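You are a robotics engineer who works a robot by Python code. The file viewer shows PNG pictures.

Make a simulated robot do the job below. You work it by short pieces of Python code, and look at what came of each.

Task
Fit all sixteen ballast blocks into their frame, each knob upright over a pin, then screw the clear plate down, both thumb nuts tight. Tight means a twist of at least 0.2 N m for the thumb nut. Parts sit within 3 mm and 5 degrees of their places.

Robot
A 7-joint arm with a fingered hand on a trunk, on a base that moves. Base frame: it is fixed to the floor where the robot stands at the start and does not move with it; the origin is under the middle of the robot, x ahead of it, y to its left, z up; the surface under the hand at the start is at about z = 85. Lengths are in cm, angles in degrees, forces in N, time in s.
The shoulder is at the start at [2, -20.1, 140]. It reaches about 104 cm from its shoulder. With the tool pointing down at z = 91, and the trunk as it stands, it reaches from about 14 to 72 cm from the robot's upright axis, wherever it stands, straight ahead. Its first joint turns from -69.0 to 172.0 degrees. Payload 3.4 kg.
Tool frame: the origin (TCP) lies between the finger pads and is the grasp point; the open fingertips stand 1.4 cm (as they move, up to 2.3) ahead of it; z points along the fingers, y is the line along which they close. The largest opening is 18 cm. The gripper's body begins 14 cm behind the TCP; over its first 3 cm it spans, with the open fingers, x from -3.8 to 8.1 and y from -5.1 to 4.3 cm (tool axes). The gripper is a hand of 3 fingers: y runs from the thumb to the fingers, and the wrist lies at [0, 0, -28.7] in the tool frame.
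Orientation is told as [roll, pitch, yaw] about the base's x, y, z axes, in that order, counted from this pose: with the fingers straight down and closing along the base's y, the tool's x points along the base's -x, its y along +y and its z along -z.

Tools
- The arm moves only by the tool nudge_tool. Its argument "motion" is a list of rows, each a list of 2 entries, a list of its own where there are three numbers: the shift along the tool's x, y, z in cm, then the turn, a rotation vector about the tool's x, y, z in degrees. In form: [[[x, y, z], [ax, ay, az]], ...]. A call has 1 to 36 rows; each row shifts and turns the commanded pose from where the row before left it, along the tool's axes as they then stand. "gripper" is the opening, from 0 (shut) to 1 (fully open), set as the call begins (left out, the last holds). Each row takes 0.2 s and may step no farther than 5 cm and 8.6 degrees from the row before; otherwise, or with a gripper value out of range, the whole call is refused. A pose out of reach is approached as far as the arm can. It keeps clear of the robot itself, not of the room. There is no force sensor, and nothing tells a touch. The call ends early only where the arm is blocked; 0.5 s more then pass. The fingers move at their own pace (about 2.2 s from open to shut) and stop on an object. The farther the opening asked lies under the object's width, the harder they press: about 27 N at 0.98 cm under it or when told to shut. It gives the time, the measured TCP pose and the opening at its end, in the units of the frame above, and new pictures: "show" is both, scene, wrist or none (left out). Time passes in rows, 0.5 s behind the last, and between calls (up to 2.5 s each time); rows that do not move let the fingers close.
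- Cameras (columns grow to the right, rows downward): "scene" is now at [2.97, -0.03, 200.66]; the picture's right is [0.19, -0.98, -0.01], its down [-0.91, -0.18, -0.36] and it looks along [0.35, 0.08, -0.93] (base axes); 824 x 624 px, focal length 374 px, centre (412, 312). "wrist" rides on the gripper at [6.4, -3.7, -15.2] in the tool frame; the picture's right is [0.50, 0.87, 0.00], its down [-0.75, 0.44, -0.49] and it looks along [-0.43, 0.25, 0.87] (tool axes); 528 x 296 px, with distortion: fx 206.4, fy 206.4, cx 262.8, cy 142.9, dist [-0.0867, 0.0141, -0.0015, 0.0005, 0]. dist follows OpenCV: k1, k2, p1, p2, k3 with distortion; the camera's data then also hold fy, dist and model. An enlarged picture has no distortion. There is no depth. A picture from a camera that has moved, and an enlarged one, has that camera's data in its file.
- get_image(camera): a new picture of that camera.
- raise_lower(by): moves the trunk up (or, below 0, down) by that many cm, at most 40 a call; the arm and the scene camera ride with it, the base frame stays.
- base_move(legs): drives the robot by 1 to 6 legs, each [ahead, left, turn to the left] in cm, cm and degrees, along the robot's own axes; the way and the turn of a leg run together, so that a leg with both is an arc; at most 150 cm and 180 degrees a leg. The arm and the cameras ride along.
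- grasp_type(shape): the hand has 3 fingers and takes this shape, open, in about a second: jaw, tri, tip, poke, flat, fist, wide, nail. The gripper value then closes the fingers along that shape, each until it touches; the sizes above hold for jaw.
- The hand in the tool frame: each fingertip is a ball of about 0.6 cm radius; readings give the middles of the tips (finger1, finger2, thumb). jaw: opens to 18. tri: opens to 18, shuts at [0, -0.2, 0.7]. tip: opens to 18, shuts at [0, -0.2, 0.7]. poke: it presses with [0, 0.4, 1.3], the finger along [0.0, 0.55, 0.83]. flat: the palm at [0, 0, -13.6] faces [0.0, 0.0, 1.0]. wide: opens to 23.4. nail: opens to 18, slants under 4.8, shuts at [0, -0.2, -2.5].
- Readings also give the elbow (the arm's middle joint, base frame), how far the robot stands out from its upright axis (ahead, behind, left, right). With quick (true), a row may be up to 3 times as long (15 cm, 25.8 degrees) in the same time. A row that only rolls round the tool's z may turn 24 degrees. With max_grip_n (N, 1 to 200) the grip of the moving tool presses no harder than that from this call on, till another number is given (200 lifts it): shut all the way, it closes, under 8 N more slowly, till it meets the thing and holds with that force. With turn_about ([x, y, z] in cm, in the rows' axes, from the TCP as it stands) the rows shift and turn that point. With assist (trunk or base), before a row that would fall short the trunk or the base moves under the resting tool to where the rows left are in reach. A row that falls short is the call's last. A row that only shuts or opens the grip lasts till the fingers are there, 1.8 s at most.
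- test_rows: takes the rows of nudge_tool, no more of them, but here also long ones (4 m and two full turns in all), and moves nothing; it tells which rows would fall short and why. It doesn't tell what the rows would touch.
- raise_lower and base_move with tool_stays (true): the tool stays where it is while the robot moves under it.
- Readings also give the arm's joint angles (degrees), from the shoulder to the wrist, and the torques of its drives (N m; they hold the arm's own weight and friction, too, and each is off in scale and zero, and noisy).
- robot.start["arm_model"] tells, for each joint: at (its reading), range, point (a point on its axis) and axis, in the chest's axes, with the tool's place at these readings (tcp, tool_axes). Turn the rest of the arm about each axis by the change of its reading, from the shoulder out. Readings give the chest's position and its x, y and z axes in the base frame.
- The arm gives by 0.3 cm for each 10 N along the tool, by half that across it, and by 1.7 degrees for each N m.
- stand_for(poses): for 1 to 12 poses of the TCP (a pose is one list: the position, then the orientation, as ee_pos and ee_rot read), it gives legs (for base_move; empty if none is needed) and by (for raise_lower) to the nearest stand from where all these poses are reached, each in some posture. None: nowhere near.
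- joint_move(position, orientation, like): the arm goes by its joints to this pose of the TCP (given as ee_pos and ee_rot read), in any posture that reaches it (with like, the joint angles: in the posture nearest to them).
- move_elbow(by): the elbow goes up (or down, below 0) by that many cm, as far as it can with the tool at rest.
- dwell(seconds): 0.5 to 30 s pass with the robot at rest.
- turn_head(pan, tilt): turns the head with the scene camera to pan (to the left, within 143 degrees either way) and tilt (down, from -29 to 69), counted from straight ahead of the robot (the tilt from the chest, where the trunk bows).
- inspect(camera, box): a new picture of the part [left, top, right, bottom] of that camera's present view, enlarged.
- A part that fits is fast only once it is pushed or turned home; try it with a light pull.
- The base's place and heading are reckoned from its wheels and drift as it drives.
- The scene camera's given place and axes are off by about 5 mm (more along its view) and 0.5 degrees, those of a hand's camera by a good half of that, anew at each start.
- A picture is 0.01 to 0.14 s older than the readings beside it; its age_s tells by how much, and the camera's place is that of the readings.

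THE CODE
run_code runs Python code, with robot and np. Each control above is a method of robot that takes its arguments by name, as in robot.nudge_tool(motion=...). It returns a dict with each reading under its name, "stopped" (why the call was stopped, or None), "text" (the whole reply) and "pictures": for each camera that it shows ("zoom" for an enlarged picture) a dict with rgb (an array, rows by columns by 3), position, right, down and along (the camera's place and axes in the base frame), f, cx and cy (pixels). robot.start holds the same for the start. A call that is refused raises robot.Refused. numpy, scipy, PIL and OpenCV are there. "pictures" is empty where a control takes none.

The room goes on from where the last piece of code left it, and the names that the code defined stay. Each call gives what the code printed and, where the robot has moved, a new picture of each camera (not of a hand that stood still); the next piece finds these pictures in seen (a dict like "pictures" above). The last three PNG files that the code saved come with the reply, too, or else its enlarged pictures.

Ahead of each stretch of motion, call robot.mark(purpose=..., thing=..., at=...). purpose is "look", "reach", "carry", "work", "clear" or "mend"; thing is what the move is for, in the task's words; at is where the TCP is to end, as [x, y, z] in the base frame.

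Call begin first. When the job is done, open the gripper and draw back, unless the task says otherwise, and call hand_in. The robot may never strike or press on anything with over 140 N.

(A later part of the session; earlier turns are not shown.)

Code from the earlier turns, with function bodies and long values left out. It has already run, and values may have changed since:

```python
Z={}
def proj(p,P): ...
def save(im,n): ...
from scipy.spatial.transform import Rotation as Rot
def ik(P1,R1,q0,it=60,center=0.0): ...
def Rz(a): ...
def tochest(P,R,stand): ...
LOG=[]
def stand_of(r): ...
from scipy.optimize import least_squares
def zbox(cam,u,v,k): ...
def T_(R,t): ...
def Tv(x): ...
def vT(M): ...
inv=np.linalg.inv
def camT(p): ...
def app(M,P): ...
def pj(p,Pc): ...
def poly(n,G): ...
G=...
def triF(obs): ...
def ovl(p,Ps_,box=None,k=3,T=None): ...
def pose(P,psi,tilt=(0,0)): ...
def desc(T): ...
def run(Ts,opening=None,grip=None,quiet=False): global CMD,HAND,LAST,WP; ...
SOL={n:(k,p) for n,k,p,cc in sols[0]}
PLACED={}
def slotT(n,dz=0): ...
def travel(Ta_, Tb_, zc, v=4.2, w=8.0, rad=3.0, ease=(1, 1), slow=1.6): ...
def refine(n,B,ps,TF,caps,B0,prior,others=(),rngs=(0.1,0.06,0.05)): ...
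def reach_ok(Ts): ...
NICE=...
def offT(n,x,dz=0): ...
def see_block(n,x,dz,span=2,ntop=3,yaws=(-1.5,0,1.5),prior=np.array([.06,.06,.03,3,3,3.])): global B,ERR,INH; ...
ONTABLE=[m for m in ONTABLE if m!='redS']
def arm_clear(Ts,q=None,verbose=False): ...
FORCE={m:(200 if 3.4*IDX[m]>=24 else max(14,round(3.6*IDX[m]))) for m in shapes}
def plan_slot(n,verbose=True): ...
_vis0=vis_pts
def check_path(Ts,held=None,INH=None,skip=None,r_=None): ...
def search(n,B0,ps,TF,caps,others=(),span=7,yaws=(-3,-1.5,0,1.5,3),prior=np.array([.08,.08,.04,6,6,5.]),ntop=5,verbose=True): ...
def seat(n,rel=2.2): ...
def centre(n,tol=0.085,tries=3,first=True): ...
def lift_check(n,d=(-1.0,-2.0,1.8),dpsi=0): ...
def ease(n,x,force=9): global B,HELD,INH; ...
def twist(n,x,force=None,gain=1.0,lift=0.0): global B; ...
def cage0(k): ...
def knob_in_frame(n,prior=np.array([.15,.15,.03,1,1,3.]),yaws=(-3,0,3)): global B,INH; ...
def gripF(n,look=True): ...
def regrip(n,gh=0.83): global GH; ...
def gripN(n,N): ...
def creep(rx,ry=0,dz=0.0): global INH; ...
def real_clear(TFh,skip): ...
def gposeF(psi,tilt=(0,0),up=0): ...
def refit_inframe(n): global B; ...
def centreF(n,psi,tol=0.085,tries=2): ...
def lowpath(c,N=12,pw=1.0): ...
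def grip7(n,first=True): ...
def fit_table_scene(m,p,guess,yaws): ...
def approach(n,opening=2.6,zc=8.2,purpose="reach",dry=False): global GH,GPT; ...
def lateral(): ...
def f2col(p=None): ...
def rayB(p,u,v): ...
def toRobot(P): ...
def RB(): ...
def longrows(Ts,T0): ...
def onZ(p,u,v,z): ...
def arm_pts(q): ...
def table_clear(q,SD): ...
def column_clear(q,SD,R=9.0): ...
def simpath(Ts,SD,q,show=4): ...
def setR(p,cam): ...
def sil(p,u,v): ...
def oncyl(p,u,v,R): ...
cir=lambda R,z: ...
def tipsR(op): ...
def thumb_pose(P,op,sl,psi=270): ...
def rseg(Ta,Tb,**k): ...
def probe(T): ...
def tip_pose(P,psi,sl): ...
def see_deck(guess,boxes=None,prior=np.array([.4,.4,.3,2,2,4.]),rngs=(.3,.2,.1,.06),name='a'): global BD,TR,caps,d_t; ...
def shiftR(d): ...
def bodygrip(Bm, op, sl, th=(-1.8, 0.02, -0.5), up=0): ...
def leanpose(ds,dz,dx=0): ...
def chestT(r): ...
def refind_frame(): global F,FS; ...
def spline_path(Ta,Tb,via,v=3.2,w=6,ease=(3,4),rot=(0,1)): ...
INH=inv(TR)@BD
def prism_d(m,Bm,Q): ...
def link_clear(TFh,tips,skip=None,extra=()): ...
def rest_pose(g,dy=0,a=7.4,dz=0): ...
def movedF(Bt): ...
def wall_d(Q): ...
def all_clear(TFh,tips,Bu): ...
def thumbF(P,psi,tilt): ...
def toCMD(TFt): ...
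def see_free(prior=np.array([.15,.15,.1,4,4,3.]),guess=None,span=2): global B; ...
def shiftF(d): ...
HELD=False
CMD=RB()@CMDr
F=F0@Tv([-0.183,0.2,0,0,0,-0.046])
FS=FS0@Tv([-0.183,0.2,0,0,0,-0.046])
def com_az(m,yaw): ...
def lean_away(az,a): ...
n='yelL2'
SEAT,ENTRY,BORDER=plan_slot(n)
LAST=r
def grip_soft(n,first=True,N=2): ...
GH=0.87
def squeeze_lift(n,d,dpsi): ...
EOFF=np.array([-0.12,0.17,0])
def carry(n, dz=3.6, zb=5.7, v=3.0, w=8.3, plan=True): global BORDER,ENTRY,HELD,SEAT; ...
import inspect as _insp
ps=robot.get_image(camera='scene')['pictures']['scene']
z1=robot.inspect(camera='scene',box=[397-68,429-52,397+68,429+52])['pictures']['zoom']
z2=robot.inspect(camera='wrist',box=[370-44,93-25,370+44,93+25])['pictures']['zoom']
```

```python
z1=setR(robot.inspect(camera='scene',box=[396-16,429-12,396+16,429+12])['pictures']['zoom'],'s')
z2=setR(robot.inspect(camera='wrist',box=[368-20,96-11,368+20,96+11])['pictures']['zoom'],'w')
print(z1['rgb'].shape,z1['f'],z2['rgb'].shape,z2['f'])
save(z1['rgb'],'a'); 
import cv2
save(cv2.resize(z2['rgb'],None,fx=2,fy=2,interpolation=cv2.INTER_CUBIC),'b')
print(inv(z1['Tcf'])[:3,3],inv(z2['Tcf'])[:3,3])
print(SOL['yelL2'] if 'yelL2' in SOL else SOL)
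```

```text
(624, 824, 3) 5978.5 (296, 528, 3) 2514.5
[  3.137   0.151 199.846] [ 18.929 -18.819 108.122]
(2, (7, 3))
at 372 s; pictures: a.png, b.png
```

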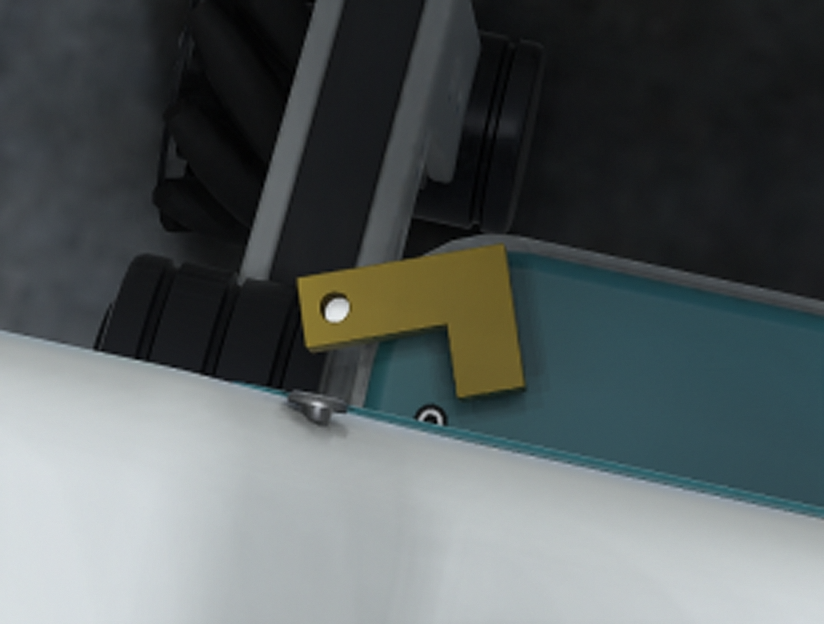

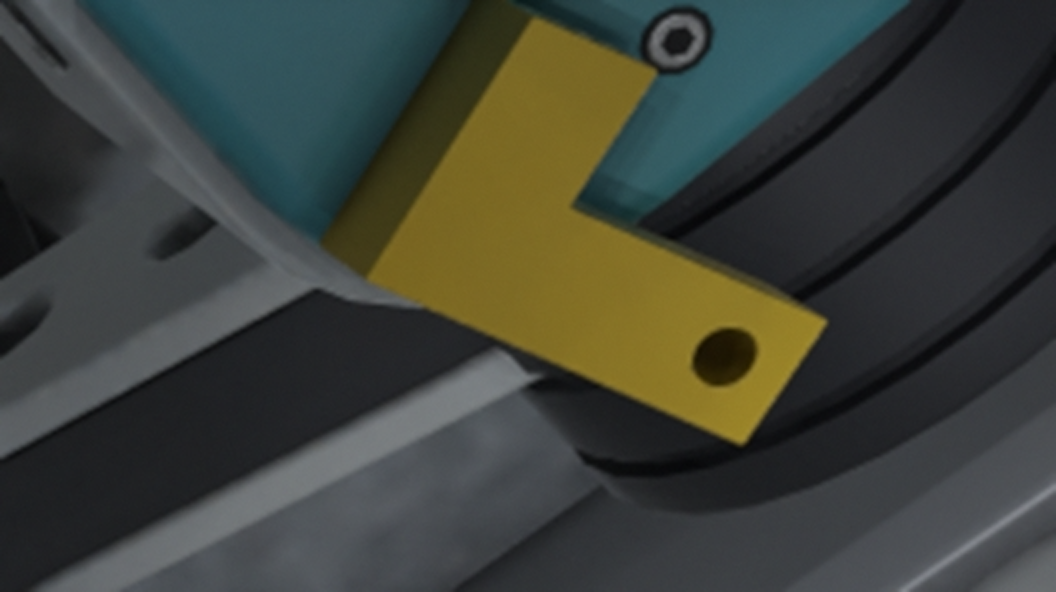

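```python
cs=dict(A=(298,278),B=(306,347),C=(448,324),D=(457,396),E=(524,387),F=(504,245),h=(335,308))
cw=dict(A=(746,445),B=(827,321),C=(572,206),D=(657,72),E=(533,16),F=(367,276),h=(724,356))
PP={}
for k in cs:
    X,e=triF([(z1,*cs[k]),(z2,cw[k][0]/2,cw[k][1]/2)]);PP[k]=X;print(k,X.round(2),e)
for a,b in ('AB','BC','CD','DE','EF','FA'): print(a,b,np.linalg.norm(PP[a]-PP[b]).round(2))
Z['y2_s']=z1;Z['y2_w']=z2
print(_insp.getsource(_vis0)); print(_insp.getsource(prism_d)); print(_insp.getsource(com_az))
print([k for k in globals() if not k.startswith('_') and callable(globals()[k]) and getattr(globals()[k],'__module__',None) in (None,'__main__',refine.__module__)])
```

```text
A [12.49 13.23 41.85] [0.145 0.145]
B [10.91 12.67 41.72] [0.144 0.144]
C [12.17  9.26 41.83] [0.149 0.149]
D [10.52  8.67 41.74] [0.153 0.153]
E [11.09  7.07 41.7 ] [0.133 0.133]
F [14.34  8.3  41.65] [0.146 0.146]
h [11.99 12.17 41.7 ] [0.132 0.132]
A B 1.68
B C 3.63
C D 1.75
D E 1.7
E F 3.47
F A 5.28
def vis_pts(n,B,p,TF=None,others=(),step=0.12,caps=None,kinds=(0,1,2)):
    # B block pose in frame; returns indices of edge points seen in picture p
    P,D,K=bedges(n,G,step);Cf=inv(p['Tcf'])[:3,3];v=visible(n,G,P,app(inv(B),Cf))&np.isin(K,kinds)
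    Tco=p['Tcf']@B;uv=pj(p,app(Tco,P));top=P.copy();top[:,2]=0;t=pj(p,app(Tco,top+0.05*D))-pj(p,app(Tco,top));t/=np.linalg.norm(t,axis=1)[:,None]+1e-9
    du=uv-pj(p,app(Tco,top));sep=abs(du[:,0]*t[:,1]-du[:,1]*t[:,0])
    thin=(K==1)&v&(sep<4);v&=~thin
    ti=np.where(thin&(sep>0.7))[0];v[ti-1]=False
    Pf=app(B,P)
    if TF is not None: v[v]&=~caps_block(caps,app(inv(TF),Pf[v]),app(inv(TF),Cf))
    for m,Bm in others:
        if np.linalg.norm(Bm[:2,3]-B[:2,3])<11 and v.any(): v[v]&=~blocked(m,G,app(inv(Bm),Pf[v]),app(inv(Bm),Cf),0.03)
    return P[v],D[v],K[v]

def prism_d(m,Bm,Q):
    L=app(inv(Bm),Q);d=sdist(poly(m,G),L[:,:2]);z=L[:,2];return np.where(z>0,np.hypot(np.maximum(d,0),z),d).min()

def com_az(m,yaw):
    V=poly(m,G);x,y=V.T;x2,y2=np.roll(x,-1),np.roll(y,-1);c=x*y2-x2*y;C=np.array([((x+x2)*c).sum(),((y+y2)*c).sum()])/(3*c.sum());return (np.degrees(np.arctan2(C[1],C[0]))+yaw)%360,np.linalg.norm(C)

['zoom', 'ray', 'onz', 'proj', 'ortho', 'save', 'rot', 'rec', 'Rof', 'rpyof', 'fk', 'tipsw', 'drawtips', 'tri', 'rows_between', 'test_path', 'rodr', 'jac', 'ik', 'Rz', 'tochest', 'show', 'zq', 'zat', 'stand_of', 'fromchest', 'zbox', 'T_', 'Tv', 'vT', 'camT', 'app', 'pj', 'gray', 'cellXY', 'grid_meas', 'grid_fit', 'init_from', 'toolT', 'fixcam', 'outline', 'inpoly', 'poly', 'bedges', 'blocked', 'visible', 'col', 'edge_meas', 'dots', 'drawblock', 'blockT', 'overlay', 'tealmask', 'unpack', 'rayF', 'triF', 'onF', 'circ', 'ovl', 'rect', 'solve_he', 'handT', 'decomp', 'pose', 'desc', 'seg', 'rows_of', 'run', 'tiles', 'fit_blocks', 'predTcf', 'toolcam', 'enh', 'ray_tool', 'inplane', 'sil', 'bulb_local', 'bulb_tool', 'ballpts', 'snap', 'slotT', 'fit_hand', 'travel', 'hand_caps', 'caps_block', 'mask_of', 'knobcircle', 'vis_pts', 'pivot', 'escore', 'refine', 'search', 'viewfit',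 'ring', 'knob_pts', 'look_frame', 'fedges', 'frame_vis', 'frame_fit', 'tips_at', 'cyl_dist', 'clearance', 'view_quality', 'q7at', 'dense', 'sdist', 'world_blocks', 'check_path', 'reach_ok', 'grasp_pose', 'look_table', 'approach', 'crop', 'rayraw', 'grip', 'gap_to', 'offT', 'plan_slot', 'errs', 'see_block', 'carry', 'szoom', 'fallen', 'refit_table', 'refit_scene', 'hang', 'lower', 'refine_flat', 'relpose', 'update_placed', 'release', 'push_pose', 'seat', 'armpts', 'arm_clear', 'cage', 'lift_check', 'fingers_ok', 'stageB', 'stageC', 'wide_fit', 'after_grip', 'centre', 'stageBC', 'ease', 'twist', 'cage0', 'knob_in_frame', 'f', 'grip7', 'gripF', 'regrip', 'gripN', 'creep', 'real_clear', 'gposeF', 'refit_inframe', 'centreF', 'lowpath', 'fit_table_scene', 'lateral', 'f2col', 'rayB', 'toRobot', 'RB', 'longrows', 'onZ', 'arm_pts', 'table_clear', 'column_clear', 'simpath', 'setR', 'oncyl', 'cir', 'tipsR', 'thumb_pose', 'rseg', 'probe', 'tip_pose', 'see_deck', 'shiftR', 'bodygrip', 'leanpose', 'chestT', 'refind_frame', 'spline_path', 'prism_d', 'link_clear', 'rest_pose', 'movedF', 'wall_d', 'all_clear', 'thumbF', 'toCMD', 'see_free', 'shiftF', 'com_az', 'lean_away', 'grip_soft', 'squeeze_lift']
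at 372 s; pictures: none, as the robot has not moved
```

```python
print(FORCE); print({k:(round(com_az(k,0)[1],2)) for k in SOL})
print({k:v for k,v in LAST.items() if k not in ('pictures',)})
```

```text
{'redS': 14, 'goldU': 24, 'goldO': 18, 'greyS': 200, 'greenL1': 20, 'redL': 200, 'goldV': 14, 'greyI': 19, 'yelL1': 200, 'greenZ': 200, 'greyL': 14, 'yelU': 200, 'redV': 14, 'greenL2': 20, 'yelL2': 200, 'yelP': 200}
{'yelU': np.float64(1.93), 'yelP': np.float64(1.6), 'greyL': np.float64(0.64), 'greyI': np.float64(1.8), 'yelL1': np.float64(1.91), 'redS': np.float64(0.9), 'greyS': np.float64(2.01), 'goldV': np.float64(1.34), 'greenZ': np.float64(2.01), 'redL': np.float64(1.91), 'yelL2': np.float64(2.3), 'goldU': np.float64(2.11), 'greenL2': np.float64(1.42), 'goldO': np.float64(1.27), 'redV': np.float64(0.84), 'greenL1': np.float64(1.42)}
{'stopped': None, 'text': "time_s: 367.8\nee_pos: [36.91, -4.97, 93.04]\nee_rot: [-7.6, -0.5, 16.3]\nopening: 0.0\nshape: jaw\nfingertips: [[-1.51, 0.14, 0.1], [-0.05, -1.21, 0.4], [0.05, 0.47, 0.37]]\njoint angles: [39.9, 49.8, -70.2, 135.6, -130.0, 103.8, 155.4]\njoint torques: [10.42, 5.99, 5.76, 4.76, 0.75, -0.05, 0.03]\nelbow: [34.66, -37.05, 119.6]\njoints allow a turn about the tool's z of: [30.0, -360.0]\ntrunk travel left (down, up): [-50.4, 3.9]\nrobot x, y, heading: [10.89, 8.84, 4.3]\nstands out: [35.1, 28.4, 27.1, 55.7]\nchest position: [11.02, 8.3, 139.63]\nchest axes: [[0.9971, 0.0766, -0.0028], [-0.0766, 0.9971, 0.0041], [0.0032, -0.0039, 1.0]]\nhead pan, tilt: [11.2, 68.8]", 'time_s': 367.8, 'ee_pos': [36.91, -4.97, 93.04], 'ee_rot': [-7.6, -0.5, 16.3], 'opening': 0.0, 'shape': 'jaw', 'fingertips': [[-1.51, 0.14, 0.1], [-0.05, -1.21, 0.4], [0.05, 0.47, 0.37]], 'joint angles': [39.9, 49.8, -70.2, 135.6, -130.0, 103.8,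 155.4], 'joint torques': [10.42, 5.99, 5.76, 4.76, 0.75, -0.05, 0.03], 'elbow': [34.66, -37.05, 119.6], "joints allow a turn about the tool's z of": [30.0, -360.0], 'trunk travel left (down, up)': [-50.4, 3.9], 'robot x, y, heading': [10.89, 8.84, 4.3], 'stands out': [35.1, 28.4, 27.1, 55.7], 'chest position': [11.02, 8.3, 139.63], 'chest axes': [[0.9971, 0.0766, -0.0028], [-0.0766, 0.9971, 0.0041], [0.0032, -0.0039, 1.0]], 'head pan, tilt': [11.2, 68.8]}
at 372 s; pictures: none, as the robot has not moved
```

```python
for i,r in enumerate(LOG):
    try:
        rr=r if isinstance(r,dict) else [x for x in r if isinstance(x,dict)][0]
        if rr['ee_pos'][2]<84 or rr['chest position'][2]<135: print(i,rr['time_s'],rr['ee_pos'],rr['ee_rot'],rr['joint angles'],rr['robot x, y, heading'],rr['chest position'],rr['opening'])
    except Exception as e: pass
```

```text
165 301.1 [15.0, -12.45, 76.68] [4.4, 0.6, -163.7] [60.5, 57.6, -90.9, 136.2, -125.0, 87.0, -35.7] [-7.66, 9.77, -10.2] [-6.36, 9.17, 123.95] 0.0
166 304.8 [9.78, 6.03, 43.78] [-21.7, 0.1, -100.3] [39.5, 16.4, -105.5, 66.9, -111.6, 57.7, -119.0] [-7.66, 9.78, -10.3] [-6.41, 9.37, 123.83] 14.08
167 307.5 [8.62, 5.93, 39.32] [-21.9, 0.1, -100.3] [35.3, 13.3, -105.1, 56.5, -110.4, 53.6, -125.3] [-7.66, 9.78, -10.3] [-6.43, 9.39, 123.83] 14.09
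168 309.2 [11.71, 5.66, 39.03] [-21.9, 0.1, -100.2] [35.9, 11.4, -103.5, 51.3, -107.6, 54.4, -130.3] [-7.66, 9.78, -10.3] [-6.42, 9.4, 123.83] 13.84
169 310.5 [11.71, 5.69, 41.65] [-21.8, 0.1, -100.3] [38.3, 13.9, -104.3, 58.5, -108.8, 56.4, -125.7] [-7.66, 9.78, -10.3] [-6.4, 9.4, 123.83] 14.07
170 312.4 [10.27, 6.56, 44.96] [-10.7, 0.0, -88.8] [43.1, 15.5, -111.6, 78.0, -127.3, 58.3, -109.6] [-7.66, 9.78, -10.3] [-6.41, 9.4, 123.83] 3.66
171 314.3 [7.03, 6.88, 43.53] [-10.7, 0.0, -88.8] [40.4, 15.1, -113.0, 78.0, -130.6, 57.2, -106.5] [-7.66, 9.78, -10.3] [-6.43, 9.41, 123.83] 4.35
172 315.4 [6.88, 6.91, 41.89] [-7.1, 0.2, -88.9] [38.9, 14.7, -113.8, 77.4, -136.6, 55.4, -102.5] [-7.66, 9.78, -10.3] [-6.44, 9.41, 123.83] 4.35
173 317.1 [7.08, 7.06, 42.02] [-7.0, 0.2, -88.9] [38.9, 14.7, -113.8, 77.5, -136.7, 55.4, -102.5] [-7.66, 9.78, -10.3] [-6.44, 9.41, 123.83] 1.66
174 317.7 [6.98, 6.84, 41.86] [-7.0, 0.1, -88.8] [38.9, 14.7, -113.9, 77.5, -136.8, 55.4, -102.4] [-7.66, 9.78, -10.3] [-6.44, 9.41, 123.82] 1.71
175 319.1 [6.89, 6.82, 43.31] [-7.0, 0.2, -88.9] [40.1, 15.7, -113.9, 80.9, -137.0, 57.1, -101.0] [-7.66, 9.78, -10.3] [-6.43, 9.41, 123.82] 1.71
176 319.9 [6.92, 6.89, 43.82] [-7.0, 0.2, -88.9] [40.5, 15.9, -113.8, 81.9, -136.9, 57.8, -100.7] [-7.66, 9.78, -10.3] [-6.43, 9.41, 123.82] 1.73
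177 325.9 [39.92, -8.35, 90.99] [-3.2, 0.4, -89.6] [86.1, 37.5, -87.5, 95.8, -92.7, 91.3, -132.6] [-7.65, 9.78, -10.2] [-6.14, 9.23, 123.89] 1.7
178 327.5 [40.0, -8.61, 88.8] [-2.3, -0.4, -89.1] [84.4, 37.6, -88.6, 96.2, -95.4, 89.3, -132.7] [-7.66, 9.78, -10.3] [-6.14, 9.23, 123.89] 1.7
179 328.8 [40.03, -8.94, 88.3] [-2.0, 6.5, -89.3] [81.7, 41.8, -86.3, 96.2, -92.4, 84.6, -137.2] [-7.66, 9.78, -10.2] [-6.18, 9.2, 123.9] 1.69
180 330.9 [39.81, -8.84, 88.24] [-1.8, 6.5, -89.4] [81.6, 42.0, -86.2, 96.8, -92.5, 84.5, -136.9] [-7.66, 9.78, -10.3] [-6.19, 9.2, 123.8] 3.42
181 332.9 [38.84, -9.26, 89.42] [34.7, 8.9, -100.4] [77.7, 53.5, -86.5, 132.5, -135.6, 76.4, -94.2] [-7.66, 9.78, -10.3] [-6.35, 9.18, 123.6] 3.39
182 334.4 [40.26, -9.54, 89.35] [34.7, 8.8, -100.4] [77.9, 52.6, -86.4, 129.9, -135.0, 75.3, -95.7] [-7.66, 9.78, -10.3] [-6.35, 9.18, 123.6] 3.35
183 335.4 [40.91, -9.46, 89.2] [34.7, 8.8, -100.4] [77.8, 52.3, -86.3, 128.7, -134.9, 74.8, -96.3] [-7.66, 9.78, -10.3] [-6.34, 9.19, 123.6] 3.38
184 336.8 [40.17, -9.58, 92.15] [34.7, 8.9, -100.4] [80.4, 53.1, -84.3, 131.0, -131.0, 77.3, -96.6] [-7.66, 9.78, -10.3] [-6.33, 9.18, 123.6] 3.38
at 372 s; pictures: none, as the robot has not moved
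```

```python
for i in (171,172,173,174,175,177,180): print(i,LOG[i]['opening'],LOG[i]['fingertips'])
n='yelL2'
V=poly(n,G);print(V)
# fit the block on the deck from the triangulated corners
Lb=dict(A=(-.85,.85),B=(.85,.85),C=(.85,-2.75),D=(2.65,-2.75),E=(2.65,-4.45),F=(-.85,-4.45),h=(0,0))
def mk(x): return T_(Rz(x[3])@np.diag([1,-1,-1.]),x[:3])
s=least_squares(lambda x:np.concatenate([app(mk(x),[*Lb[k],-G['H']])-PP[k] for k in Lb]),[12,12,40,200])
BD=mk(s.x);print(s.x,abs(s.fun).max())
print('com',app(BD,[0.42,-2.12,-0.9]))
def Lgrip(Bm,r,lean=0,lean2=0,th=(1.5,-1.95,-1.46),back=0):
    # thumb in the inner corner, both fingers on the long outer face; tool z along the knob's direction when lean=0
    R=np.array([[0,-1,0],[1,0,0],[0,0,1.]])   # tool x=+y_b, tool y=-x_b, tool z=+z_b
    R=Rot.from_rotvec(np.radians([lean2,lean,0])).as_matrix()@R
    T=T_(R,[0,0,0]);T[:3,3]=np.array(th)-R@[0,-r,0.7+back]
    return Bm@T
for lean in (-15,0,10,20):
    for l2 in (-10,0,10):
        T=Lgrip(BD,2.0,lean,l2);print(lean,l2,desc(T).round(1),probe(RB()@T))
```

```text
171 4.35 [[2.36, 1.34, 0.69], [-2.42, 1.39, 0.74], [-0.02, -2.81, 0.66]]
172 4.35 [[2.36, 1.34, 0.69], [-2.42, 1.39, 0.74], [-0.02, -2.81, 0.66]]
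173 1.66 [[0.8, 0.63, 0.75], [-0.8, 0.63, 0.81], [0.01, -2.16, 0.72]]
174 1.71 [[0.29, 0.54, 0.74], [-0.36, 0.43, 0.53], [-0.06, -1.85, 0.57]]
175 1.71 [[0.29, 0.54, 0.74], [-0.36, 0.43, 0.53], [-0.06, -1.85, 0.57]]
177 1.7 [[0.29, 0.54, 0.74], [-0.36, 0.43, 0.53], [-0.06, -1.85, 0.57]]
180 3.42 [[1.91, 1.14, 0.66], [-2.18, 1.16, 0.67], [0.0, -2.24, 0.69]]
[[ 0.852  4.452]
 [-2.652  4.452]
 [-2.652  2.748]
 [-0.852  2.748]
 [-0.852 -0.852]
 [ 0.852 -0.852]]
[ 12.001  12.16   39.782 200.599] 0.1130256489044541
com [12.354 10.027 40.682]
-15 -10 [ 13.   10.3  42.4 290.6  14.6 -10.5] NO
-15 0 [ 12.9  10.4  42.4 290.6   5.3 -14. ] NO
-15 10 [ 12.9  10.6  42.4 290.6  -4.1 -17.6] ok
0 -10 [ 13.2  10.4  41.9 290.6   9.4   3.5] ok
0 0 [ 13.2  10.5  41.9 290.6   0.    0. ] ok
0 10 [ 13.1  10.6  41.9 290.6  -9.4  -3.5] ok
10 -10 [ 13.3  10.5  41.6 290.6   5.8  12.9] ok
10 0 [ 13.2  10.5  41.6 290.6  -3.5   9.4] ok
10 10 [ 13.2  10.6  41.6 290.6 -12.9   5.8] ok
20 -10 [ 13.3  10.5  41.2 290.6   2.3  22.2] NO
20 0 [ 13.3  10.6  41.2 290.6  -7.   18.7] NO
20 10 [ 13.2  10.6  41.2 290.6 -16.4  15.2] NO
at 375 s; pictures: scene, wrist
```

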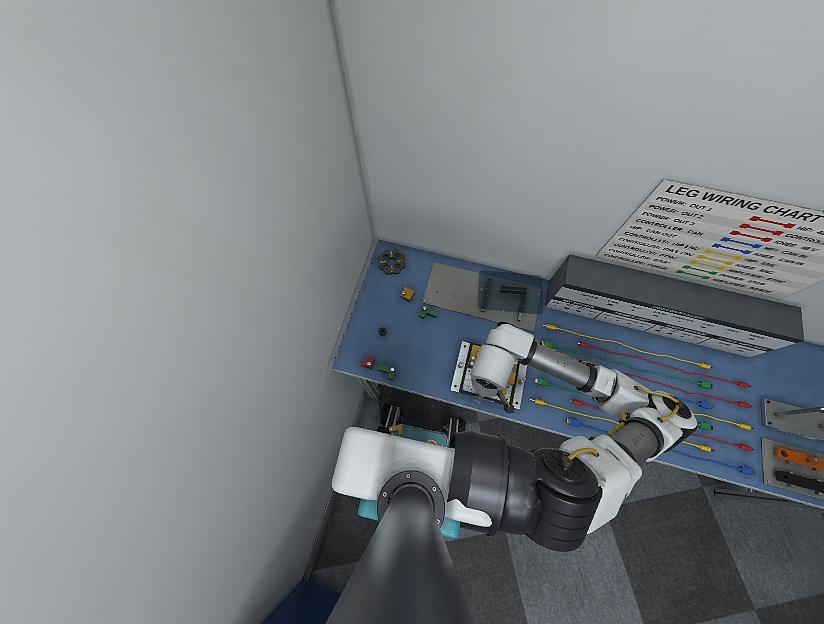

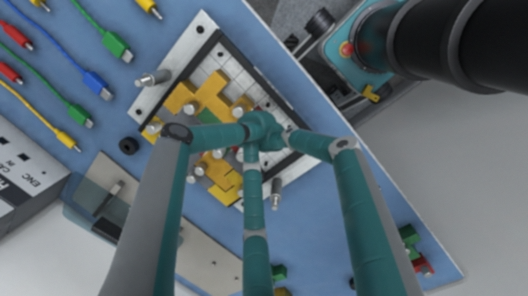

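```python
def Lgrip(Bm,r,lean=0,lean2=0,th=(-1.5,1.95,-1.46),back=0):
    R=np.array([[0,1,0],[-1,0,0],[0,0,1.]])   # tool x=-y_b, tool y=+x_b (to the outer face), tool z=+z_b
    R=Rot.from_rotvec(np.radians([lean2,lean,0])).as_matrix()@R
    T=T_(R,[0,0,0]);T[:3,3]=np.array(th)-R@[0,-r,0.7+back]
    return Bm@T
Lb=dict(A=(.85,-.85),B=(-.85,-.85),C=(-.85,2.75),D=(-2.65,2.75),E=(-2.65,4.45),F=(.85,4.45),h=(0,0))
s=least_squares(lambda x:np.concatenate([app(mk(x),[*Lb[k],-G['H']])-PP[k] for k in Lb]),[12,12,40,20])
BD=mk(s.x);print(s.x,abs(s.fun).max());COMb=np.array([-0.43,2.15,-0.89]);print('com',app(BD,COMb),'slot yaw',vT(slotT(n)))
for lean,l2 in ((0,0),(10,0),(10,10),(10,-10),(15,10),(15,-10),(-10,0)):
    T=Lgrip(BD,2.0,lean,l2);print(lean,l2,desc(T).round(1),robot.test_rows(motion=longrows([RB()@T],CMD))['text'].split('\n')[0][:330])
# quasi-static rolling on the hull
from scipy.spatial import ConvexHull
a=np.linspace(0,2*np.pi,24,endpoint=False)
HP=np.vstack([np.c_[V,np.zeros(6)],np.c_[V,-G['H']*np.ones(6)],np.c_[.6*np.cos(a),.6*np.sin(a),1.4+0*a]])
def hgt(up): return ((COMb-HP)@up).max()
def settle(up):
    up=up/np.linalg.norm(up)
    for it in range(3000):
        e1=np.cross(up,[.3,.5,.8]);e1/=np.linalg.norm(e1);e2=np.cross(up,e1)
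        c=[up+0.005*(np.cos(t)*e1+np.sin(t)*e2) for t in np.linspace(0,2*np.pi,72,endpoint=False)];c=[x/np.linalg.norm(x) for x in c];h=[hgt(x) for x in c];k=np.argmin(h)
        if h[k]>=hgt(up)-1e-6: break
        up=c[k]
    return up
for ph in (-20,-10,0,10,20):
    o=[]
    for th in (25,30,35,40,45,50,55,60):
        up=np.array([-np.sin(np.radians(th))*np.cos(np.radians(ph)),np.sin(np.radians(ph)),-np.cos(np.radians(th))*np.cos(np.radians(ph))]);u=settle(up);o.append((th,'side' if u[0]<-.95 else np.round(u,1).tolist()))
    print(ph,o)
```

```text
[12.001 12.16  39.782 20.599] 0.1130256489044541
com [12.355  9.996 40.672] slot yaw [ -6.3     0.9     1.958   0.      0.    180.   ]
0 0 [ 13.2  10.5  41.9 290.6   0.    0. ] would fall short: row 1 (row 1: joint 5, 7 at its end (1 is at the shoulder); short by 32.9 cm and 46.0 degrees; the last pose is in reach with the trunk moved by -45.0 cm; with assist the robot looks for a place from which the rows are in reach)
10 0 [ 13.   10.5  42.3 290.6   3.5  -9.4] would fall short: row 1 (row 1: joint 5, 7 at its end (1 is at the shoulder); short by 34.1 cm and 48.0 degrees; no clear posture reaches the last pose from here; it does with the base -7.1 cm ahead and 7.1 to the left and the trunk moved by -15.0; with assist the robot looks for a place from which the rows are in reach)
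10 10 [ 13.1  10.3  42.3 290.6  12.9  -5.8] would fall short: row 1 (row 1: joint 5, 7 at its end (1 is at the shoulder); short by 25.6 cm and 37.0 degrees; the last pose is in reach with the trunk moved by -35.0 cm; with assist the robot looks for a place from which the rows are in reach)
10 -10 [ 13.   10.6  42.3 290.6  -5.8 -12.9] would fall short: row 1 (row 1: joint 5, 7 at its end (1 is at the shoulder); short by 38.0 cm and 54.0 degrees; the last pose is in reach with the trunk moved by -30.0 cm; with assist the robot looks for a place from which the rows are in reach)
15 10 [ 13.   10.3  42.4 290.6  14.6 -10.5] would fall short: row 1 (row 1: joint 5, 7 at its end (1 is at the shoulder); short by 26.7 cm and 39.0 degrees; no clear posture reaches the last pose from here; it does with the base -7.1 cm ahead and 7.1 to the left and the trunk moved by -15.0; with assist the robot looks for a place from which the rows are in reach)
15 -10 [ 12.9  10.6  42.4 290.6  -4.1 -17.6] would fall short: row 1 (row 1: joint 5, 7 at its end (1 is at the shoulder); short by 38.7 cm and 56.0 degrees; the last pose is in reach with the trunk moved by -25.0 cm; with assist the robot looks for a place from which the rows are in reach)
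-10 0 [ 13.2  10.5  41.6 290.6  -3.5   9.4] would fall short: row 1 (row 1: joint 5, 7 at its end (1 is at the shoulder); short by 30.8 cm and 43.0 degrees; the last pose is in reach with the trunk moved by -10.0 cm; with assist the robot looks for a place from which the rows are in reach)
-20 [(25, [-0.0, -0.3, -0.9]), (30, [-0.0, -0.3, -0.9]), (35, [0.0, -0.3, -0.9]), (40, [-0.6, -0.2, -0.8]), (45, 'side'), (50, 'side'), (55, 'side'), (60, 'side')]
-10 [(25, [0.0, -0.3, -0.9]), (30, [-0.0, -0.3, -0.9]), (35, [0.0, -0.3, -0.9]), (40, 'side'), (45, 'side'), (50, 'side'), (55, 'side'), (60, 'side')]
0 [(25, [0.0, -0.3, -0.9]), (30, [0.0, -0.3, -0.9]), (35, [-0.6, -0.2, -0.8]), (40, 'side'), (45, 'side'), (50, 'side'), (55, 'side'), (60, 'side')]
10 [(25, [0.0, -0.3, -0.9]), (30, [0.0, -0.3, -0.9]), (35, 'side'), (40, 'side'), (45, 'side'), (50, 'side'), (55, 'side'), (60, 'side')]
20 [(25, [-0.0, -0.3, -0.9]), (30, [-0.6, -0.2, -0.8]), (35, 'side'), (40, 'side'), (45, 'side'), (50, 'side'), (55, 'side'), (60, 'side')]
at 378 s; pictures: scene, wrist
```

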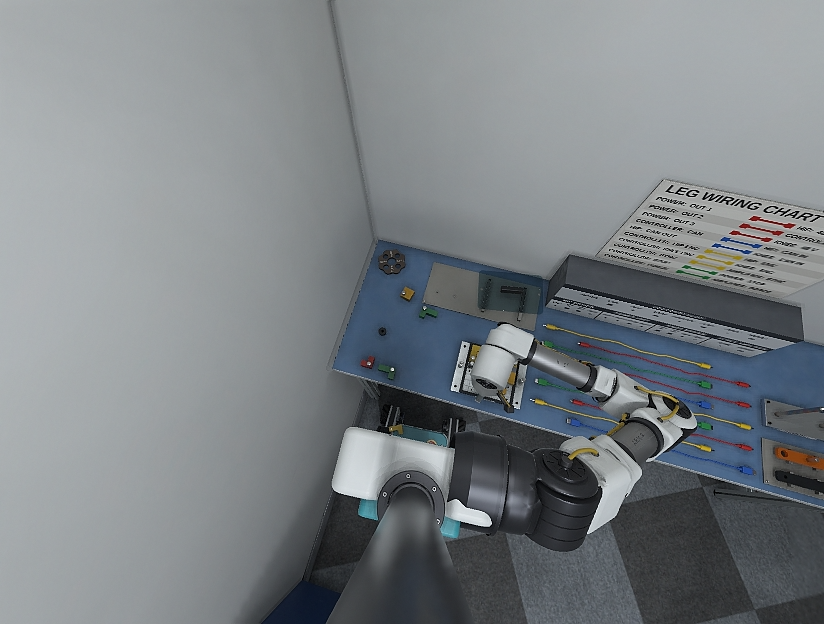

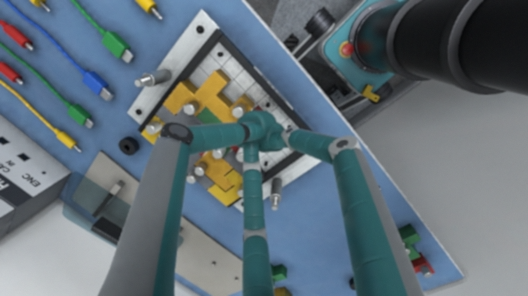

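```python
Z['BD0']=BD.copy()
robot.mark(purpose='mend',thing='yellow L ballast block that fell on the deck',at=[15,-12,93])
CMDr=inv(RB())@CMD
r=robot.base_move(legs=[[-19,0,-15]]);LAST=r;LOG.append(r);CMD=RB()@CMDr
print(r['stopped'],r['robot x, y, heading'],r['ee_pos'],desc(CMD),r['chest position'])
z1=setR(robot.inspect(camera='scene',box=[396-32,429-24,396+32,429+24])['pictures']['zoom'],'s')
top=np.c_[np.vstack([np.linspace(V[i],V[(i+1)%6],12) for i in range(6)]),-G['H']*np.ones(72)]
save(ovl(z1,[app(BD,top)],None,1),'a')
```

```text
None [-8.62, 10.29, -10.6] [12.77, -10.06, 92.96] [ 12.96  -10.118  92.831   0.977  -7.638  -0.905] [-8.76, 9.6, 139.71]
at 380 s; pictures: scene, wrist, a.png
```

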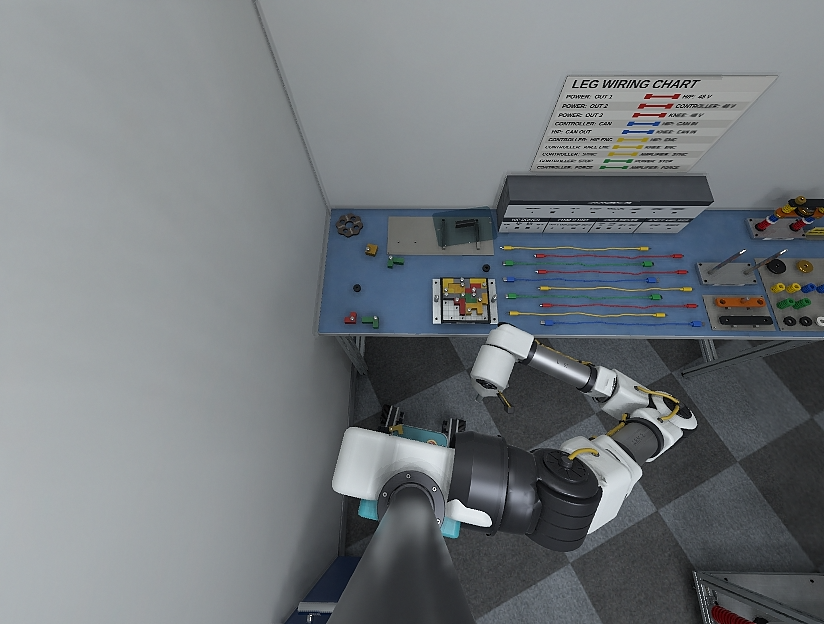

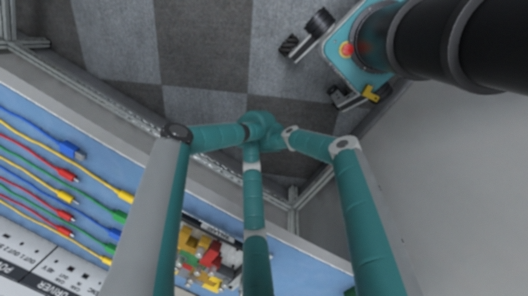

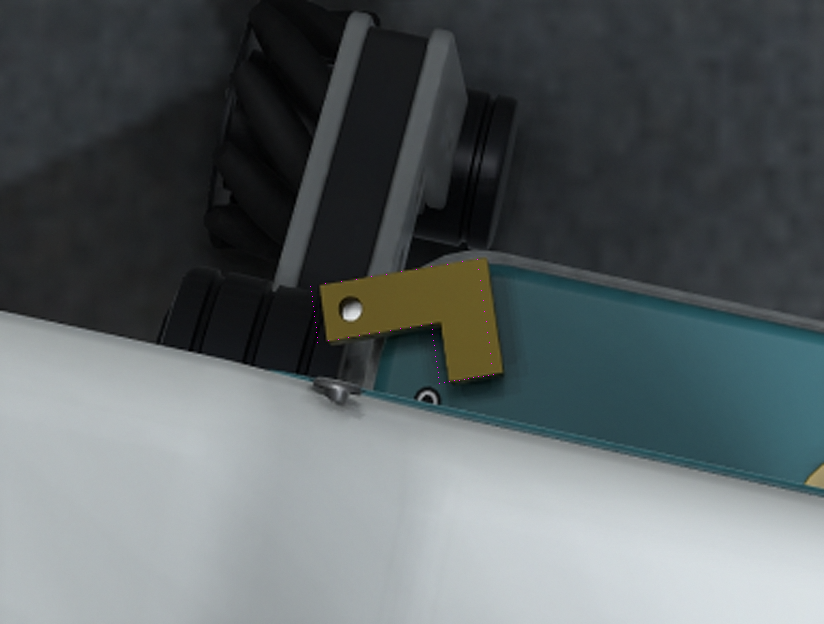

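```python
F_keep,FS_keep=F.copy(),FS.copy()
p=refind_frame();Tsf=p['Tcf'];Cs_cam=camT(p)
def szoomF(Pf,half):
    S=robot.get_image(camera='scene')['pictures']['scene'];q=zbox('scene',*proj(S,app(FS,Pf)),half);q['Tcf']=inv(camT(q))@FS;return q
Z['back_plate']=szoomF([29,-2,1],14);Z['back_plate2']=[szoomF([29,6,1],7),szoomF([29,-2,2],7),szoomF([29,-10,1],7)]
Z['back_nutR']=szoomF([12.3,-8,0],4);Z['back_nutL']=szoomF([4.6,36,0],4)
save(Z['back_plate']['rgb'],'b')
for dz in (-16,-22,-28):
    SD=(LAST['chest position'][0],LAST['chest position'][1],LAST['robot x, y, heading'][2],139.7+dz)
    for lean,l2 in ((0,0),(0,10),(0,20),(-10,0),(-10,10)):
        T=RB()@Lgrip(BD,2.0,lean,l2);q,e,_=ik(*tochest(T[:3,3],T[:3,:3],SD),[38.9,14.7,-113.8,77.5,-136.7,55.4,-102.5],it=120)
        print(dz,lean,l2,np.round(q),round(e,2),'col',column_clear(q,SD),'table',table_clear(q,SD))
q=np.array([38.9,14.7,-113.8,77.5,-136.7,55.4,-102.5]);print('earlier',column_clear(q,SD))
```

```text
frame fit: grid 91 edges 263 med 0.11
FS [-0.413  0.524 -0.106  0.043  0.041  0.205] F [-0.318  0.495  0.023 -0.001 -0.049  0.205]
-16 0 0 [  34.    0. -115.   70. -144.   59. -102.] 0.0 col [ 8.9  7.7  2.3  3.2 -0.1  5.8] table [15.1 12.7 14.3 14.6 21.  26.3 28.4]
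-16 0 10 [  35.    7. -114.   73. -141.   47. -106.] 0.0 col [11.8  8.5  1.4  2.4 -0.5  4.2] table [15.4 12.7 13.6 13.9 20.2 26.2 27.8]
-16 0 20 [  35.   12. -114.   73. -134.   33. -115.] 0.0 col [14.7  9.7  2.   2.4 -0.8  2.7] table [16.2 13.  13.4 13.9 19.6 26.2 27.4]
-16 -10 0 [  35.   -2. -113.   60. -128.   58. -116.] 0.0 col [10.2 11.   7.3  5.6  1.2  8.6] table [14.6 10.9 10.3 10.6 16.2 25.4 25.4]
-16 -10 10 [  35.    4. -112.   63. -122.   48. -124.] 0.0 col [12.8 12.2  6.6  5.1  0.8  6.9] table [14.9 11.  10.1 10.5 15.4 25.3 24.7]
-22 0 0 [  39.    3. -115.   83. -143.   67.  -97.] 0.0 col [10.9  8.3  2.2  3.2 -0.1  5.8] table [12.5 11.  13.  14.6 21.  26.3 28.4]
-22 0 10 [  40.   10. -114.   87. -142.   55. -101.] 0.0 col [13.7  8.8  1.3  2.4 -0.5  4.2] table [13.1 11.2 13.2 13.9 20.2 26.2 27.8]
-22 0 20 [  40.   16. -113.   87. -138.   41. -108.] 0.0 col [16.5  9.7  2.   2.4 -0.8  2.7] table [14.2 11.8 13.  13.6 19.6 26.2 27.4]
-22 -10 0 [  40.    1. -112.   74. -128.   65. -109.] 0.0 col [12.5 12.   7.2  5.6  1.2  8.6] table [11.9  9.   9.9 10.4 16.2 25.4 25.4]
-22 -10 10 [  40.    8. -112.   77. -124.   54. -115.] 0.0 col [15.  12.9  6.5  5.1  0.8  6.9] table [12.4  9.3  9.7 10.2 15.4 25.3 24.7]
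-28 0 0 [  43.    4. -113.   94. -141.   74.  -94.] 0.0 col [12.4  8.7  2.2  3.2 -0.1  5.8] table [10.5  9.6 11.6 14.7 21.  26.3 28.4]
-28 0 10 [  44.   12. -112.   98. -141.   62.  -97.] 0.0 col [15.2  8.9  1.3  2.4 -0.5  4.2] table [11.2  9.9 11.9 13.9 20.2 26.1 27.8]
-28 0 20 [  44.   19. -112.   98. -139.   48. -103.] 0.0 col [18.   9.7  2.   2.4 -0.8  2.7] table [12.7 10.7 12.6 13.5 19.6 26.2 27.4]
-28 -10 0 [  44.    3. -111.   85. -127.   72. -104.] 0.0 col [14.1 12.7  7.2  5.6  1.2  8.6] table [ 9.8  7.5  9.4 10.4 16.2 25.4 25.4]
-28 -10 10 [  45.   10. -110.   89. -125.   61. -109.] 0.0 col [16.6 13.3  6.5  5.1  0.8  6.9] table [10.5  7.8  9.2 10.  15.4 25.3 24.7]
earlier [17.  12.   4.2  4.2  0.4  3.4]
at 384 s; pictures: a.png, b.png
```

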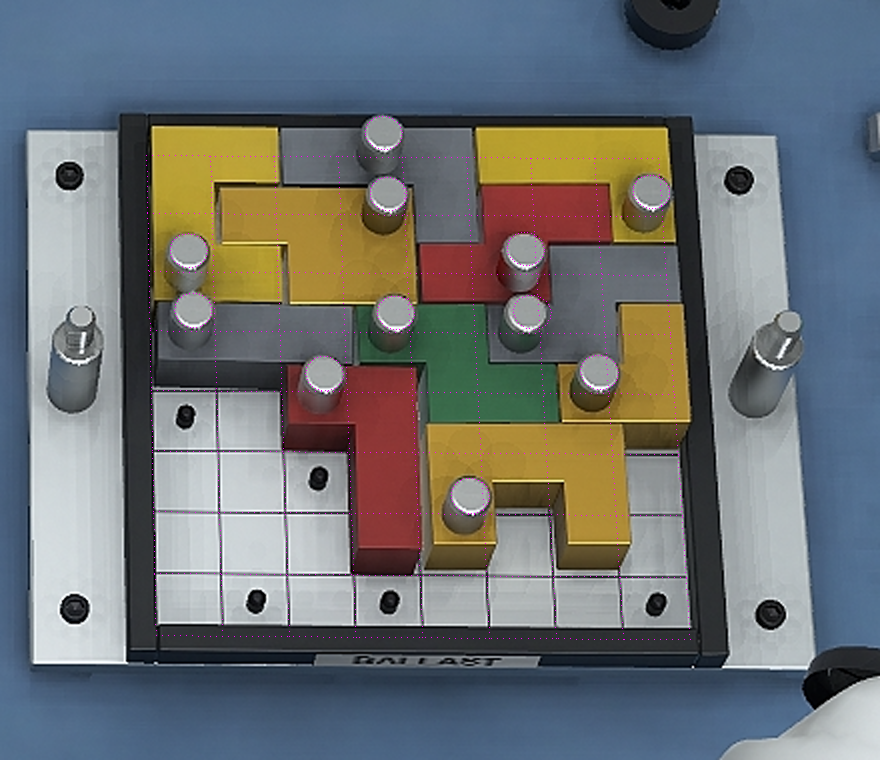

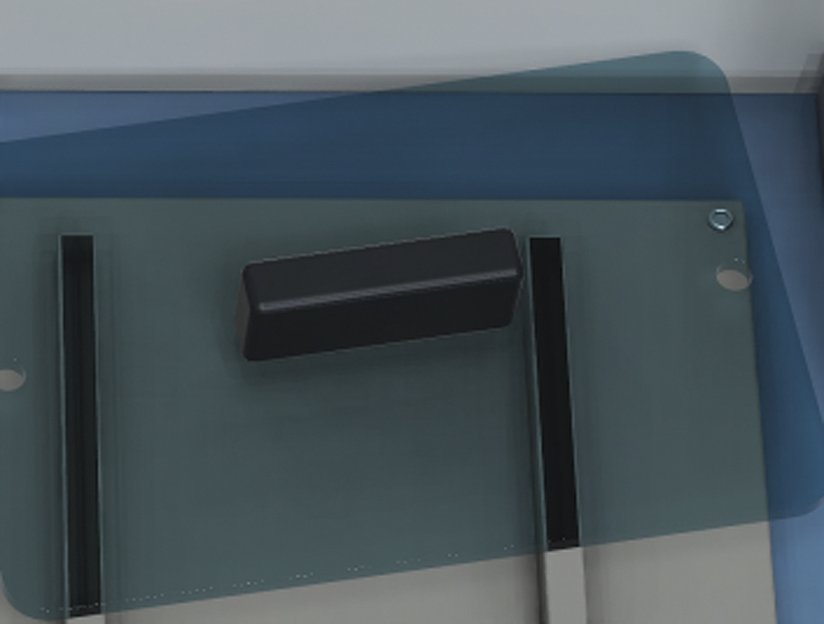

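```python
robot.mark(purpose='mend',thing='yellow L ballast block that fell on the deck',at=[13,-10,75])
r=robot.raise_lower(by=-18);LAST=r;LOG.append(r);CMD=T_(np.eye(3),[0,0,-18])@CMD
print(r['stopped'],r['ee_pos'],r['ee_rot'],desc(CMD),r['chest position'],r['chest axes'],r['joint angles'])
Ta=inv(RB())@CMD;print(desc(Ta))
def downpath(lean,l2,up=4.0,v=3.6,w=8.3):
    Tg=Lgrip(BD,2.3,lean,l2);Tp=Tg@T_(np.eye(3),[0,0,-up]);Ts=spline_path(Ta,Tp,[[24,-6,66],[17.5,6,54]],v=v,w=w,rot=(0,0.9));return Ts
for lean,l2 in ((0,0),(0,10),(-5,5),(-10,0),(-10,10)):
    Ts=[RB()@T for T in downpath(lean,l2,0.0)];print(lean,l2,len(Ts),desc(inv(RB())@Ts[-1]).round(1))
    k=Ts[1::2] if len(Ts)%2==0 else Ts[::2]
    print('   ',robot.test_rows(motion=longrows(k,CMD))['text'].split('\n')[0][:400])
```

```text
None [12.72, -10.08, 75.01] [-7.4, -0.4, 1.6] [ 12.96  -10.118  74.831   0.977  -7.638  -0.905] [-7.11, 9.28, 121.69] [[0.9821, -0.1801, -0.0548], [0.1805, 0.9836, 0.0041], [0.0532, -0.0139, 0.9985]] [24.5, 46.3, -51.5, 139.0, -137.5, 113.0, 146.5]
[ 24.948 -16.103  74.831  11.577  -7.341  -2.295]
0 0 38 [ 13.4  10.6  41.9 290.6   0.    0. ]
    every row is in reach
0 10 38 [ 13.5  10.5  41.9 290.6   9.4   3.5]
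    every row is in reach
-5 5 38 [ 13.5  10.6  41.7 290.6   2.9   6.4]
    every row is in reach
-10 0 38 [ 13.5  10.6  41.5 290.6  -3.5   9.4]
    every row is in reach
-10 10 38 [ 13.5  10.6  41.5 290.6   5.8  12.9]
    every row is in reach
at 387 s; pictures: scene, wrist
```

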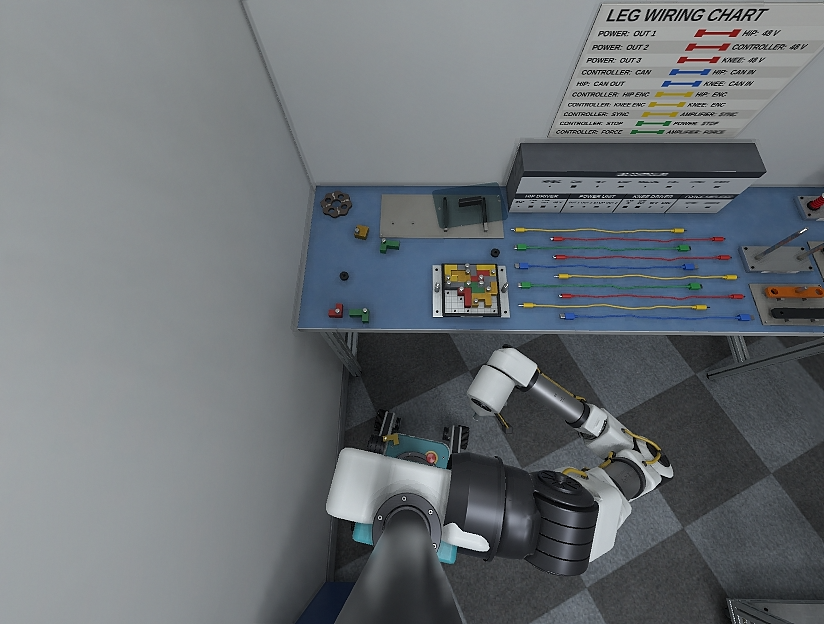

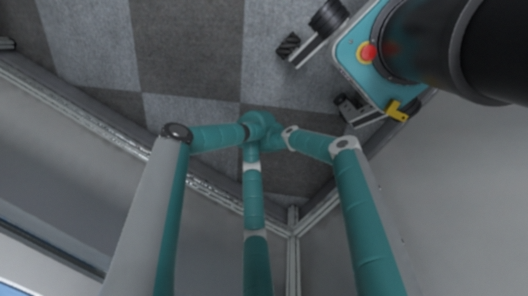

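```python
TH=(-1.5,1.88,-1.36)
Tg=Lgrip(BD,2.15,0,3,TH);Tp=Tg@T_(np.eye(3),[0,0,-3.5])
Ts=[RB()@T for T in spline_path(Ta,Tp,[[24,-6,66],[17.0,6.5,54]],v=3.8,w=8.5,ease=(2,3),rot=(0,0.95))];print(len(Ts),desc(Tp))
SD=stand_of(LAST);q,w=simpath(Ts,SD,np.array(LAST['joint angles']),6)
if w>3 and reach_ok(Ts):
    robot.mark(purpose='mend',thing='yellow L ballast block that fell on the deck',at=[float(x) for x in (RB()@Tg)[:3,3]])
    r=run(Ts,opening=4.3)
    W=robot.get_image(camera='wrist')['pictures']['wrist'];c=proj(W,app(RB()@BD,[-0.5,1.9,-1.5]))
    d_t=[setR(zbox('wrist',*c,3.0),'w')];save(ovl(d_t[0],[app(BD,top)],None,2),'a')
```

```text
35 [ 13.348  10.423  45.337 290.599   2.808   1.055]
5 [  30.   42.  -68.  131. -139.  104.  107.] 0.0 table [23.3 16.6 11.8 12.  13.3  9.9 17.3] col [24.4 16.8  9.1 10.2  8.1 15. ] elbow [ 18. -43. -26.]
11 [  38.   35.  -83.  123. -140.   95.   65.] 0.0 table [18.2 12.6  8.6  8.8 13.3  9.9 11.3] col [22.6 14.9  7.2  8.3  5.6 14.6] elbow [ 23. -39. -26.]
17 [  45.   25.  -98.  115. -139.   86.   25.] 0.0 table [13.4  9.1  8.2  8.4 14.6 11.6  9.6] col [20.3 12.6  4.9  6.   2.8 12.5] elbow [ 27. -33. -26.]
23 [  50.   14. -112.  105. -138.   75.  -15.] 0.0 table [ 9.6  6.4  8.4 10.2 16.6 14.9 14.5] col [17.9 10.5  2.8  3.9  0.5  9.5] elbow [ 30. -26. -25.]
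29 [  53.    2. -125.   94. -135.   62.  -56.] 0.0 table [ 7.7  4.9  6.9 12.5 18.7 19.3 22.5] col [15.3  9.1  1.3  2.4 -0.8  6.2] elbow [ 31. -18. -25.]
34 [  51.   -7. -134.   82. -134.   53.  -81.] 0.0 table [ 7.6  5.6  7.6 14.2 20.3 23.9 26.9] col [12.6  8.1  0.5  1.6 -1.4  4.3] elbow [ 30. -13. -26.]
t 396.9 open 4.31 cmd [  6.438  18.089  45.337 279.999   2.954   0.521] hand-cmd [-0.613  0.064  0.037  0.405 -0.051  0.242]
   q [51.4, -4.5, -130.7, 83.6, -135.8, 56.0, -83.3] tq [11.09, -4.88, 5.9, 4.77, 0.77, -0.16, 0.0] tips [[2.39, 1.4, 0.71], [-2.42, 1.38, 0.76], [0.06, -2.81, 0.74]] trunk 21.9
at 397 s; pictures: scene, wrist, a.png
```

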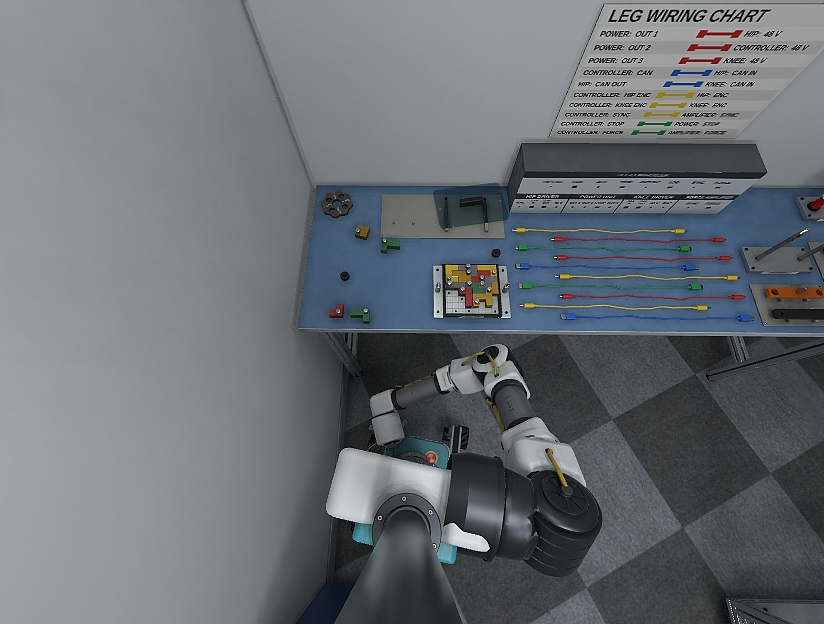

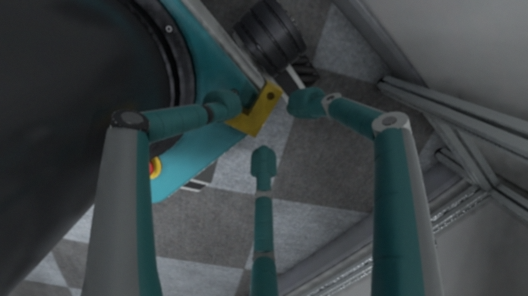

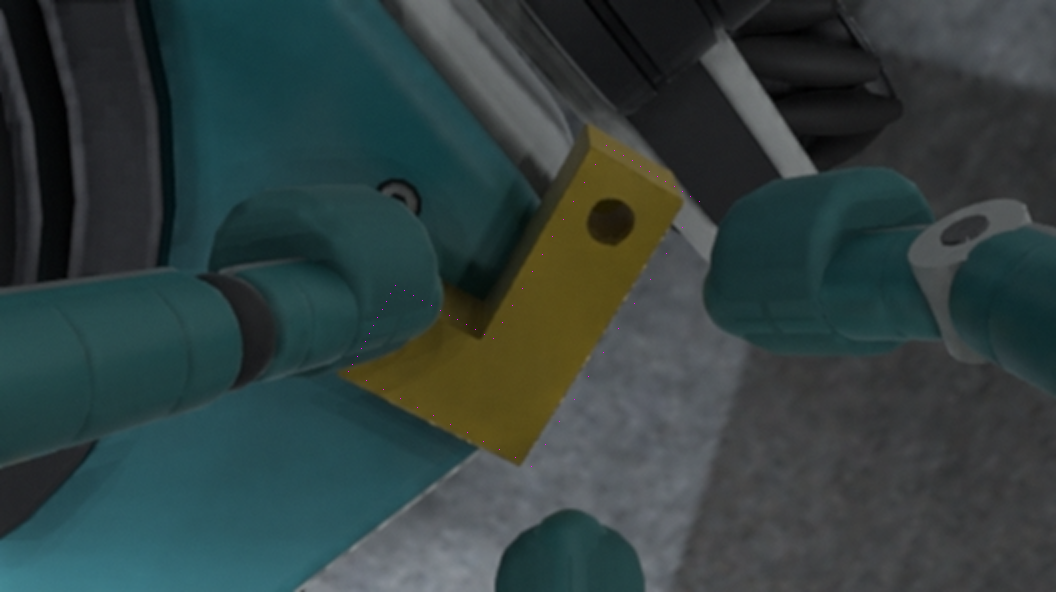

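```python
H_=G['H']
def pnp(ps_pts,B0,free=(0,1,2,5),prior=None):
    # ps_pts: list of (picture,[(block point,(u,v))...]); small motion about world axes
    def mkB(x):
        y=np.zeros(6);y[list(free)]=x;c=app(B0,COMb);return T_(np.eye(3),c+y[:3])@Tv([0,0,0,*y[3:]])@T_(np.eye(3),-c)@B0
    def res(x):
        o=[(pj(p,app(p['Tcf']@mkB(x),np.array([a for a,b in L],float)))-np.array([b for a,b in L],float)).ravel() for p,L in ps_pts]
        if prior is not None: o.append(x/np.array(prior))
        return np.concatenate(o)
    s=least_squares(res,np.zeros(len(free)));return mkB(s.x),s
h=lambda u,v:((u+.5)/2-.5,(v+.5)/2-.5)
L=[((.852,-.852,-H_),h(683,200)),((-.852,-.852,-H_),h(596,150)),((-.852,2.748,-H_),h(483,337)),((.852,4.452,-H_),h(520,465)),((0,0,-H_),h(610,221)),((-.852,-.852,0),h(589,125)),((.852,-.852,0),h(670,172))]
B1,s=pnp([(d_t[0],L)],BD);print(s.x,s.fun.round(1))
allE=lambda:np.vstack([top,top*[1,1,0]]+[np.linspace([*v,0],[*v,-H_],8) for v in V])
save(ovl(d_t[0],[app(B1,allE())],(140,40,380,260),4),'a')
```

```text
[-0.046 -0.201 -0.303  0.087] [ 0.7  0.9 -1.7 -1.5 -0.4  0.3  0.6 -1.   0.5  0.2 -0.6 -0.3  1.   1.5]
at 397 s; pictures: a.png
```

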